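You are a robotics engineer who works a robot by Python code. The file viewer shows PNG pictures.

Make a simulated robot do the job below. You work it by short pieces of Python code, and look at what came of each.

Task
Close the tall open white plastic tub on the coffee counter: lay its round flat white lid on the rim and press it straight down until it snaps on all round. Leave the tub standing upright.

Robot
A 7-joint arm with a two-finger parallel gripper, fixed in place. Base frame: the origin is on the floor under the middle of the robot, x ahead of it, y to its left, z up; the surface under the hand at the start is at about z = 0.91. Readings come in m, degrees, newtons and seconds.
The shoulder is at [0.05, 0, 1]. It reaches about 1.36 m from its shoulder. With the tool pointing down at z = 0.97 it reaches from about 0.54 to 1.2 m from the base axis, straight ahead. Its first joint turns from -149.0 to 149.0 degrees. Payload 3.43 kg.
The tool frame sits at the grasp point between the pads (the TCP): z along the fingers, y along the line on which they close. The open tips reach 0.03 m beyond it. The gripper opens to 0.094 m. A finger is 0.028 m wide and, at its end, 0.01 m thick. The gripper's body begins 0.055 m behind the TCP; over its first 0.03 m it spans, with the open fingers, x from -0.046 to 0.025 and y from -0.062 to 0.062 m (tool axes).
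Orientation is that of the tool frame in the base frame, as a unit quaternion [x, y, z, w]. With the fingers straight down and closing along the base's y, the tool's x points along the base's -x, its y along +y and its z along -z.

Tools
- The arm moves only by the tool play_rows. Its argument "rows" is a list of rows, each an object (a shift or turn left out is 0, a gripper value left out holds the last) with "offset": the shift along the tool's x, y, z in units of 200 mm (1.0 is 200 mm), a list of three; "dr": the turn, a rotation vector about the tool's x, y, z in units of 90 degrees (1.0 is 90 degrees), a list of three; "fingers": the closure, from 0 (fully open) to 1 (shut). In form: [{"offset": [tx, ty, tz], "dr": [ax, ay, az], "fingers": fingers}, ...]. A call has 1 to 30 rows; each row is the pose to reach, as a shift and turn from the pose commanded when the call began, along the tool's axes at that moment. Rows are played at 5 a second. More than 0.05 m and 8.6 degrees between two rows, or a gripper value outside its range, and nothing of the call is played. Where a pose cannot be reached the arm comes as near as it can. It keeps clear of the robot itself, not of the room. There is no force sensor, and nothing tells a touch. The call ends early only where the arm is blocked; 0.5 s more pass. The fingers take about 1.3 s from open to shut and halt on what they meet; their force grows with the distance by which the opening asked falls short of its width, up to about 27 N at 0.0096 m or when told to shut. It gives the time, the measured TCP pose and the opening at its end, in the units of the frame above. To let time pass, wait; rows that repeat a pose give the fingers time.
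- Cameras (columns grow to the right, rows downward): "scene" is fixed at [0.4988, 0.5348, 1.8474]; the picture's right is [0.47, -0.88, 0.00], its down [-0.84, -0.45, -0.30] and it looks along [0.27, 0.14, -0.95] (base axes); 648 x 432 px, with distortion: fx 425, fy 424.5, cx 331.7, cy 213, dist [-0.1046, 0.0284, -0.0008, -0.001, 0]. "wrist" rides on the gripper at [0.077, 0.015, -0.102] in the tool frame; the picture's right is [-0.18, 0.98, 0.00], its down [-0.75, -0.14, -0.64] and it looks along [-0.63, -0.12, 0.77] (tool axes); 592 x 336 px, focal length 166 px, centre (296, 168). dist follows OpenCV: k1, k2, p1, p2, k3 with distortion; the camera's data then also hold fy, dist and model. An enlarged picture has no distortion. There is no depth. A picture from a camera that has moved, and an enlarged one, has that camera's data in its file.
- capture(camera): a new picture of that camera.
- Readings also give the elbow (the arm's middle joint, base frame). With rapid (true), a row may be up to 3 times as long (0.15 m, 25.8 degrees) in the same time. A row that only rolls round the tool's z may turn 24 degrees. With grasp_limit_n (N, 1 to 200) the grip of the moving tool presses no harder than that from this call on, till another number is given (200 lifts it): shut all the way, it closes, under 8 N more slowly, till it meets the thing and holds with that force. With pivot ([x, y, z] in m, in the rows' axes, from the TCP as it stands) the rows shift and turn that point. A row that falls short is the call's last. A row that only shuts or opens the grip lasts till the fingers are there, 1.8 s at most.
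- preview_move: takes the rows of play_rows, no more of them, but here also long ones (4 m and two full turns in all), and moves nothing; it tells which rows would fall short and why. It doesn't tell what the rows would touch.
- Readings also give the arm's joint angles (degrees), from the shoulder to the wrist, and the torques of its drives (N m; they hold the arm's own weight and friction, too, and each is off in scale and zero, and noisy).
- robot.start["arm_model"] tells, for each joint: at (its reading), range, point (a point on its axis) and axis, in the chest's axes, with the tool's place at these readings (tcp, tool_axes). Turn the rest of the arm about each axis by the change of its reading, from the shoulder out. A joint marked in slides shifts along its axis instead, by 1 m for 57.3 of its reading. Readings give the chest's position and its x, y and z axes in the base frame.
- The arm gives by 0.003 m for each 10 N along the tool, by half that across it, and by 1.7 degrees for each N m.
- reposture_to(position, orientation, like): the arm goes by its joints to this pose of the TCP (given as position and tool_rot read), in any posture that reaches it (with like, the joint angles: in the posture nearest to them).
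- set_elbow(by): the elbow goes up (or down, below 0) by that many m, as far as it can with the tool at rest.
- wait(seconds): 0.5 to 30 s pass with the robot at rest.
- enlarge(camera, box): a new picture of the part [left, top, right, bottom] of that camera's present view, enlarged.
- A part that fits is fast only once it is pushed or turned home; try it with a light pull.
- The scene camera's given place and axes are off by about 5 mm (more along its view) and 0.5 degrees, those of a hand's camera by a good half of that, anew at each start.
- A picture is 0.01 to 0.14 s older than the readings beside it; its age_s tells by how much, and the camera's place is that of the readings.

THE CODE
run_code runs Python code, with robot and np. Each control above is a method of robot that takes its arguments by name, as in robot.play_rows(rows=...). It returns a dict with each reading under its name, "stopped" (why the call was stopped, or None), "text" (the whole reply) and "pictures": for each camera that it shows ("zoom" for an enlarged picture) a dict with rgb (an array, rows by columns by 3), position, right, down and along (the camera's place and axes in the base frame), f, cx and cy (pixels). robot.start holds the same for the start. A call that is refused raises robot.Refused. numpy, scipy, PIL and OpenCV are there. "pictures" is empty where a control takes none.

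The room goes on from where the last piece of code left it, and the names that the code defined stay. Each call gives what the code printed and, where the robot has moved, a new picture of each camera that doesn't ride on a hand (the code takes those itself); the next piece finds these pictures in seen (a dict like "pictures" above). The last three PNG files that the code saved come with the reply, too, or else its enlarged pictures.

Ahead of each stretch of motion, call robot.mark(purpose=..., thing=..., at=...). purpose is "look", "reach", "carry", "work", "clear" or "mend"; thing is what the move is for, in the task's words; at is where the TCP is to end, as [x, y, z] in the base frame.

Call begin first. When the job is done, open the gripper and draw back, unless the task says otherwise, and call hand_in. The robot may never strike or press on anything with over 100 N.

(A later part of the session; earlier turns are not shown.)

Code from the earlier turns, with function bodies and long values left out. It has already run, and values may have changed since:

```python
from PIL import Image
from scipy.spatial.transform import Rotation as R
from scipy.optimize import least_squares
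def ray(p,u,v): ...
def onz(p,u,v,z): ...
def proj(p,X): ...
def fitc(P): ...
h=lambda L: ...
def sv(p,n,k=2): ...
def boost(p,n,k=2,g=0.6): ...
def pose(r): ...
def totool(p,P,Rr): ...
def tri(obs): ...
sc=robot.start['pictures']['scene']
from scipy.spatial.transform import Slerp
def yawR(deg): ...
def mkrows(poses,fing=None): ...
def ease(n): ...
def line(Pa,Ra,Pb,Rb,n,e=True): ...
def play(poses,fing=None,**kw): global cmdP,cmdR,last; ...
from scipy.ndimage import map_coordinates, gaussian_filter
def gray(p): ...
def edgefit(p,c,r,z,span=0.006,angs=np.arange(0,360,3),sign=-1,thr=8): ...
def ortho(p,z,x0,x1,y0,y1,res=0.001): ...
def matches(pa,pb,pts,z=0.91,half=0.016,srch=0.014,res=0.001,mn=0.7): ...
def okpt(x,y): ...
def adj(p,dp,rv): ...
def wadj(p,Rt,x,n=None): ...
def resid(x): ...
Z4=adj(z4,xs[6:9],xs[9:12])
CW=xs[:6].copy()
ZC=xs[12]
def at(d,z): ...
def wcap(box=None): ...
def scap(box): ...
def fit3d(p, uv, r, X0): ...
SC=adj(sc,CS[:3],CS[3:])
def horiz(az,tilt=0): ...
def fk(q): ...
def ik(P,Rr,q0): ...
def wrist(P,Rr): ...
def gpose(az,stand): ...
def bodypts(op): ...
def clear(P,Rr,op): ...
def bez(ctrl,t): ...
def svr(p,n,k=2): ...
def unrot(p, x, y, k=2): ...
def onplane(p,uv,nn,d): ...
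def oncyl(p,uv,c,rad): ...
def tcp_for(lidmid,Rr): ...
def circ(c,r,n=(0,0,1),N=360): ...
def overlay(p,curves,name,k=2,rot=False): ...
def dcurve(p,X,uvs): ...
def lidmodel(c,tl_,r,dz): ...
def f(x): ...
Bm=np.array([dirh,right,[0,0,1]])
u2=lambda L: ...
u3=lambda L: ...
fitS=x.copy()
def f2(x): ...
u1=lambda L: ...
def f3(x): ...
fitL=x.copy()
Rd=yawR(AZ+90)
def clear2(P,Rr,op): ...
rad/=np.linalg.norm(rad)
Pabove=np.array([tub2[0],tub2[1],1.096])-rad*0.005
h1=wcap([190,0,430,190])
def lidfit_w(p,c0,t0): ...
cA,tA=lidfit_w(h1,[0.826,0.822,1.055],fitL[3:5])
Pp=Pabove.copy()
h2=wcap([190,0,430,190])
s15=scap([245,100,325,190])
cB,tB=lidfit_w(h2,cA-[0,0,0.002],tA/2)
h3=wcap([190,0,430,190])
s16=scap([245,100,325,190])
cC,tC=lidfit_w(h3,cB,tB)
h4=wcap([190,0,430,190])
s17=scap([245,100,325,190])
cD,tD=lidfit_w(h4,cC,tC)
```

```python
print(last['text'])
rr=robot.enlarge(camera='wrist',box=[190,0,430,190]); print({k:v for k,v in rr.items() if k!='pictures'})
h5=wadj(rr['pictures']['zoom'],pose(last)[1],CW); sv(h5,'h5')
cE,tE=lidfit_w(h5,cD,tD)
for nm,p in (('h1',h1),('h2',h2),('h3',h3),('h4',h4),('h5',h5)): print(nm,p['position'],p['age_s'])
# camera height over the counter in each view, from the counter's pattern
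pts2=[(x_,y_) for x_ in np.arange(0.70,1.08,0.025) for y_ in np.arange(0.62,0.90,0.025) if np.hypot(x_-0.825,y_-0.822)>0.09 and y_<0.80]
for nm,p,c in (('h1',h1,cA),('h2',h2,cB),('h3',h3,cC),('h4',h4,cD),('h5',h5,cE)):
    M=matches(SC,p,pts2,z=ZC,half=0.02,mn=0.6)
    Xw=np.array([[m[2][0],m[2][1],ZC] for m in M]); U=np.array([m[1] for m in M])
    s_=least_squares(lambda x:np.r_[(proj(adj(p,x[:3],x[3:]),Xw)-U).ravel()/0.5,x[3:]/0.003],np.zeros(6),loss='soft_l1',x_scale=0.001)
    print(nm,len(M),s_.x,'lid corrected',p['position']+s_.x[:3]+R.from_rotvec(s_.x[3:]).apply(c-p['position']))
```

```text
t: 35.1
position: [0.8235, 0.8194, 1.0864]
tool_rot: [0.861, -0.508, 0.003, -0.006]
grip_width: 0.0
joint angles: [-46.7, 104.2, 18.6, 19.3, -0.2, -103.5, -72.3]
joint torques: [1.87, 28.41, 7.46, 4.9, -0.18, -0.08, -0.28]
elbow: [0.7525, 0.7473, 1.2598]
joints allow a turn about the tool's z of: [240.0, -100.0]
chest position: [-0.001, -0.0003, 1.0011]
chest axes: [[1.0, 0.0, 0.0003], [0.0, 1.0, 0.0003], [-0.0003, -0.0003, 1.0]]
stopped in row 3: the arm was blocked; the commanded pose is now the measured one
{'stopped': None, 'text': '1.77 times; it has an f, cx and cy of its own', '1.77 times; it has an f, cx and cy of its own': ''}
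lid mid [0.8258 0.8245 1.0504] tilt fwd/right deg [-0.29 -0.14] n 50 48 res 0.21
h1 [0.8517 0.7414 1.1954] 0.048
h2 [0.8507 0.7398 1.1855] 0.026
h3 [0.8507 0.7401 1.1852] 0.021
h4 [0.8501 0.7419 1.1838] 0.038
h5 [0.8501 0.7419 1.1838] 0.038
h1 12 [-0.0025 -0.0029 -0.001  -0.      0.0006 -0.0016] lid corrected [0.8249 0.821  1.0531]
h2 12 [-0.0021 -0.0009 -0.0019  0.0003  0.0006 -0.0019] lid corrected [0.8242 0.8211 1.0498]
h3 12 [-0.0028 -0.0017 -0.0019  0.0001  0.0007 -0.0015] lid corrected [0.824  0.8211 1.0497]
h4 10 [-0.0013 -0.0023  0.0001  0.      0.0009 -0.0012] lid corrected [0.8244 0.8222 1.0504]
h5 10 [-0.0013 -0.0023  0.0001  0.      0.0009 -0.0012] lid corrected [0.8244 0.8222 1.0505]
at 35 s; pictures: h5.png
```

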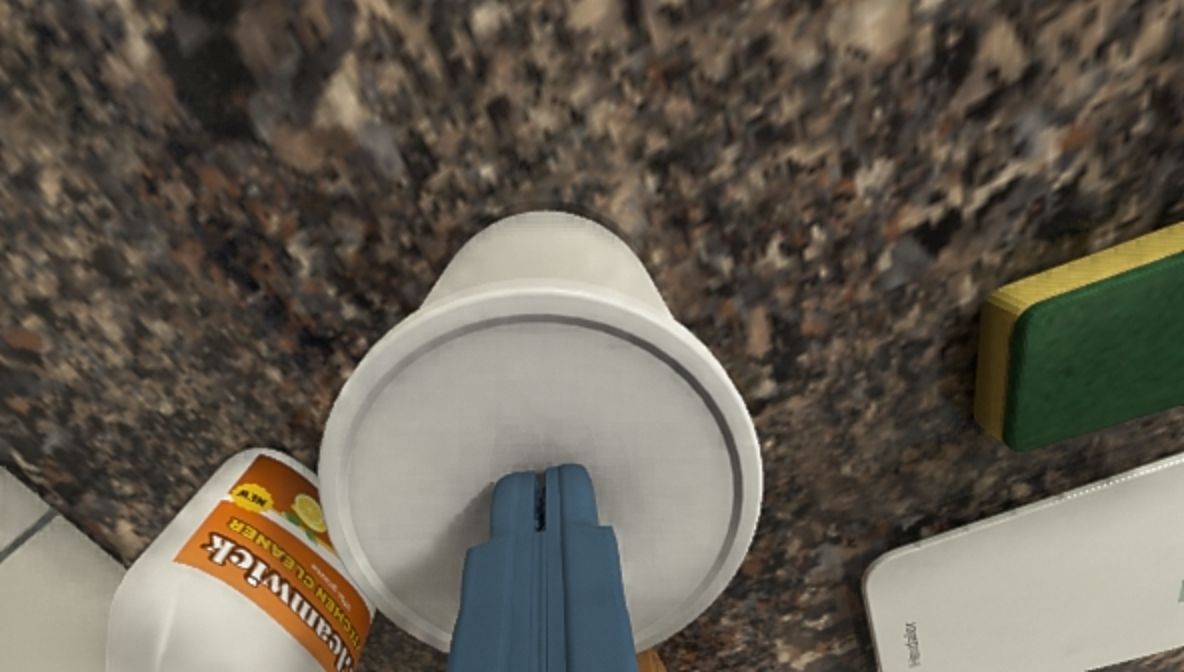

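```python
cmdP,cmdR=pose(last)
Pend=np.array([0.775,0.625,1.16])
ctrl=[cmdP,cmdP-rad*0.012+[0,0,0.06],Pend+[0.01,0.08,0.0],Pend]
sl=Slerp([0,1],R.concatenate([cmdR,Rd]))
path=[(bez(ctrl,t),sl(min(t,1))) for t in ease(9)]
print([np.round(clear2(P,Rr,0.094),3) for P,Rr in path])
pv=robot.preview_move(rows=mkrows(path))['text']; print(pv); assert 'every row' in pv
robot.mark(purpose='clear',thing='lid',at=Pend.tolist())
r=play(path,[1.0,0.8,0.5,0.2,0,0,0,0,0])
s18=scap([245,100,325,190]); sv(s18,'s18')
w9=wcap(); sv(w9,'w9')
```

```text
[array([0.006, 0.024, 1.359]), array([0.022, 0.033, 1.374]), array([0.037, 0.05 , 1.388]), array([0.049, 0.075, 1.401]), array([0.058, 0.106, 1.41 ]), array([0.069, 0.16 , 1.416]), array([0.087, 0.191, 1.419]), array([0.106, 0.217, 1.42 ]), array([0.121, 0.235, 1.42 ])]
every row is in reach
t 37.3 stopped None pos [0.7743 0.625  1.1559] err mm [-0.7  0.  -4.1] rot err [ 0.21  0.14 -0.02] grip 0.0939
  q [-40.7, 110.4, 14.6, 15.2, 0.2, -110.2, -78.2] tau [1.2, 32.82, 13.53, 10.64, -0.32, -0.46, -0.25]
at 37 s; pictures: scene, s18.png, w9.png
```

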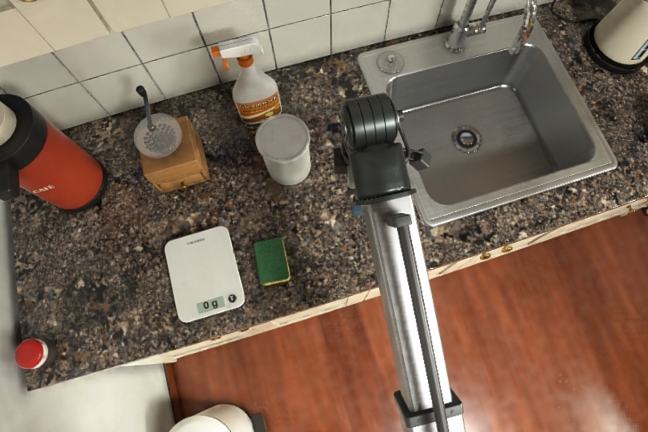

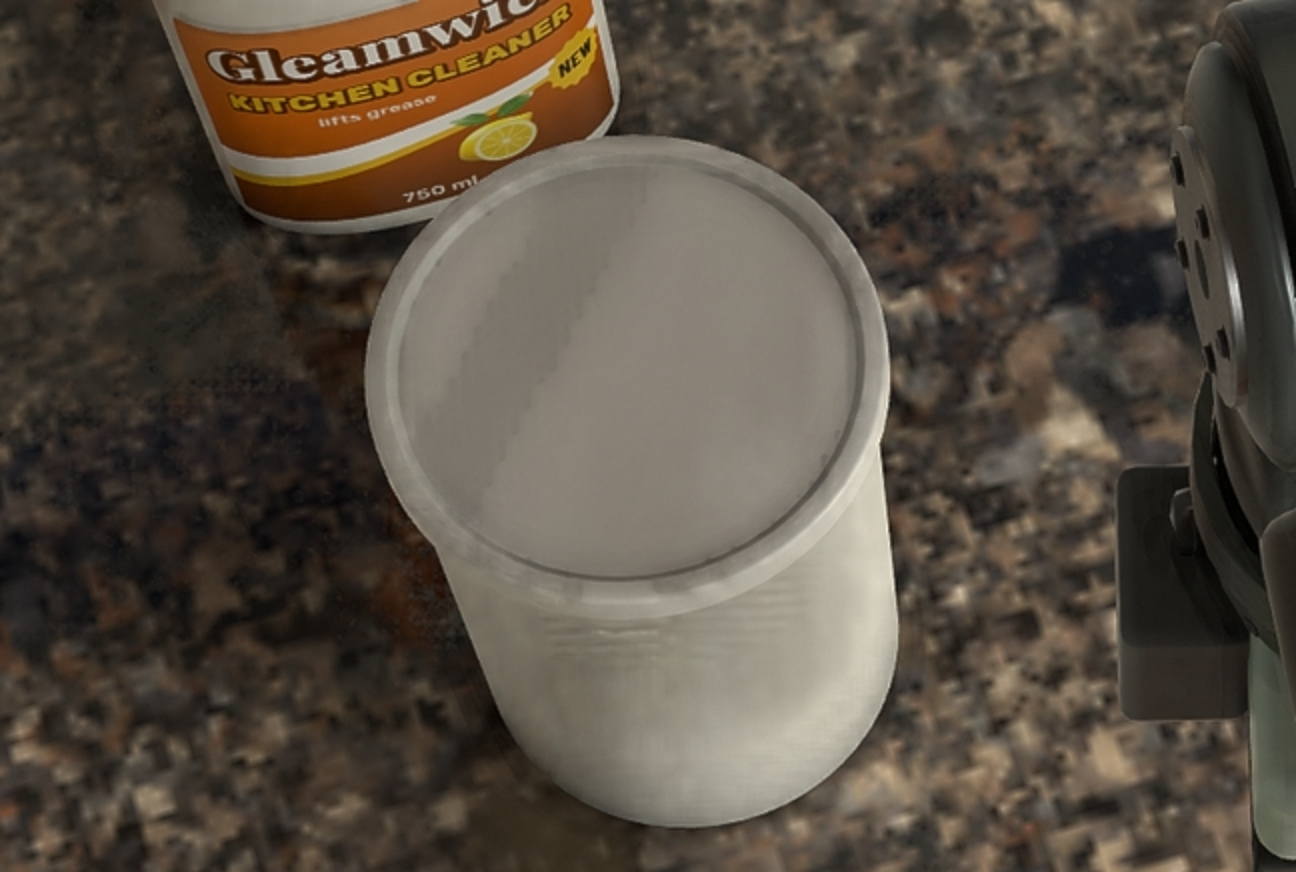

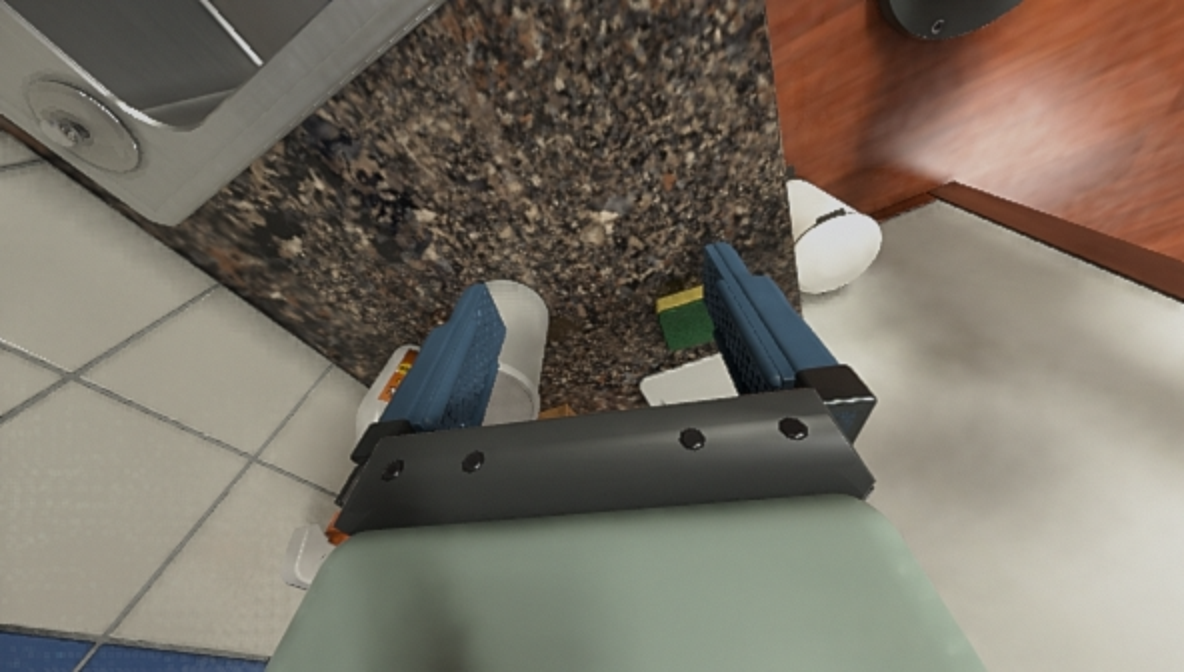

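```python
sil=np.array(h([(632,135),(520,156),(420,232),(365,378),(762,167),(847,240),(889,360)]))
rec=np.array(h([(632,165),(400,375),(854,355),(490,208),(778,211),(808,490),(470,523),(630,576)]))
sbot=np.array(h([(740,598),(840,520),(460,570),(620,620)]))
S=adj(s18,fitS[16:19],np.zeros(3))
def basec(p,c0):
    X,uv=edgefit(p,c0,0.0505,ZC,span=0.005,angs=np.arange(160,285,3),thr=4)
    s_=least_squares(lambda c:(np.linalg.norm(X[:,:2]-c,axis=1)-0.0505)*1e3,c0,loss='soft_l1',f_scale=0.2); return s_.x
b_0=basec(adj(Z4,fitS[16:19],np.zeros(3)),np.array([0.832,0.825])); b_1=basec(S,np.array([0.824,0.822])); print('base',b_0,b_1,np.linalg.norm(b_1-b_0))
axis=fitS[5:7]+b_1-b_0
fn=lambda x:np.r_[dcurve(S,lidmodel(x[:3],x[3:],0.0569,0.0036),sil),dcurve(S,lidmodel(x[:3],x[3:],0.0497,0.0021),rec)/1.5,dcurve(S,lidmodel(x[:3],x[3:],0.0571,-0.00435),sbot)/2.5,(x[:2]-axis)/0.0004]
s_=least_squares(fn,np.r_[axis,1.05,0,0],loss='soft_l1',x_scale=0.001)
print('lid',s_.x[:3],'axis',axis,'tilt',np.degrees(s_.x[3:]),'skirt below rim mm',(fitS[7]-(s_.x[2]-0.00435))*1e3)
now=robot.capture(camera='scene')['pictures']['scene']
Image.fromarray(np.vstack([now['rgb'],np.clip(3*abs(now['rgb'].astype(int)-sc['rgb'].astype(int)),0,255).astype(np.uint8)])).save('diff.png')
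```

```text
base [0.8316 0.8253] [0.8242 0.822 ] 0.008116026877163344
lid [0.8252 0.8233 1.0503] axis [0.8254 0.8231] tilt [ 0.6802 -1.1881] skirt below rim mm 5.960741902951705
at 37 s; pictures: diff.png
```

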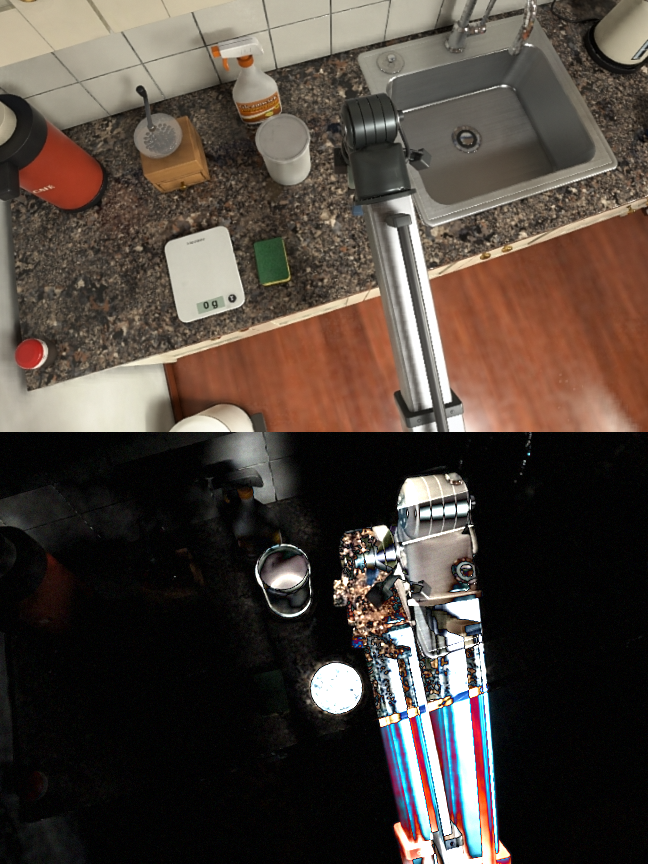

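Request:
hand_in()

```text
Handed in.
```

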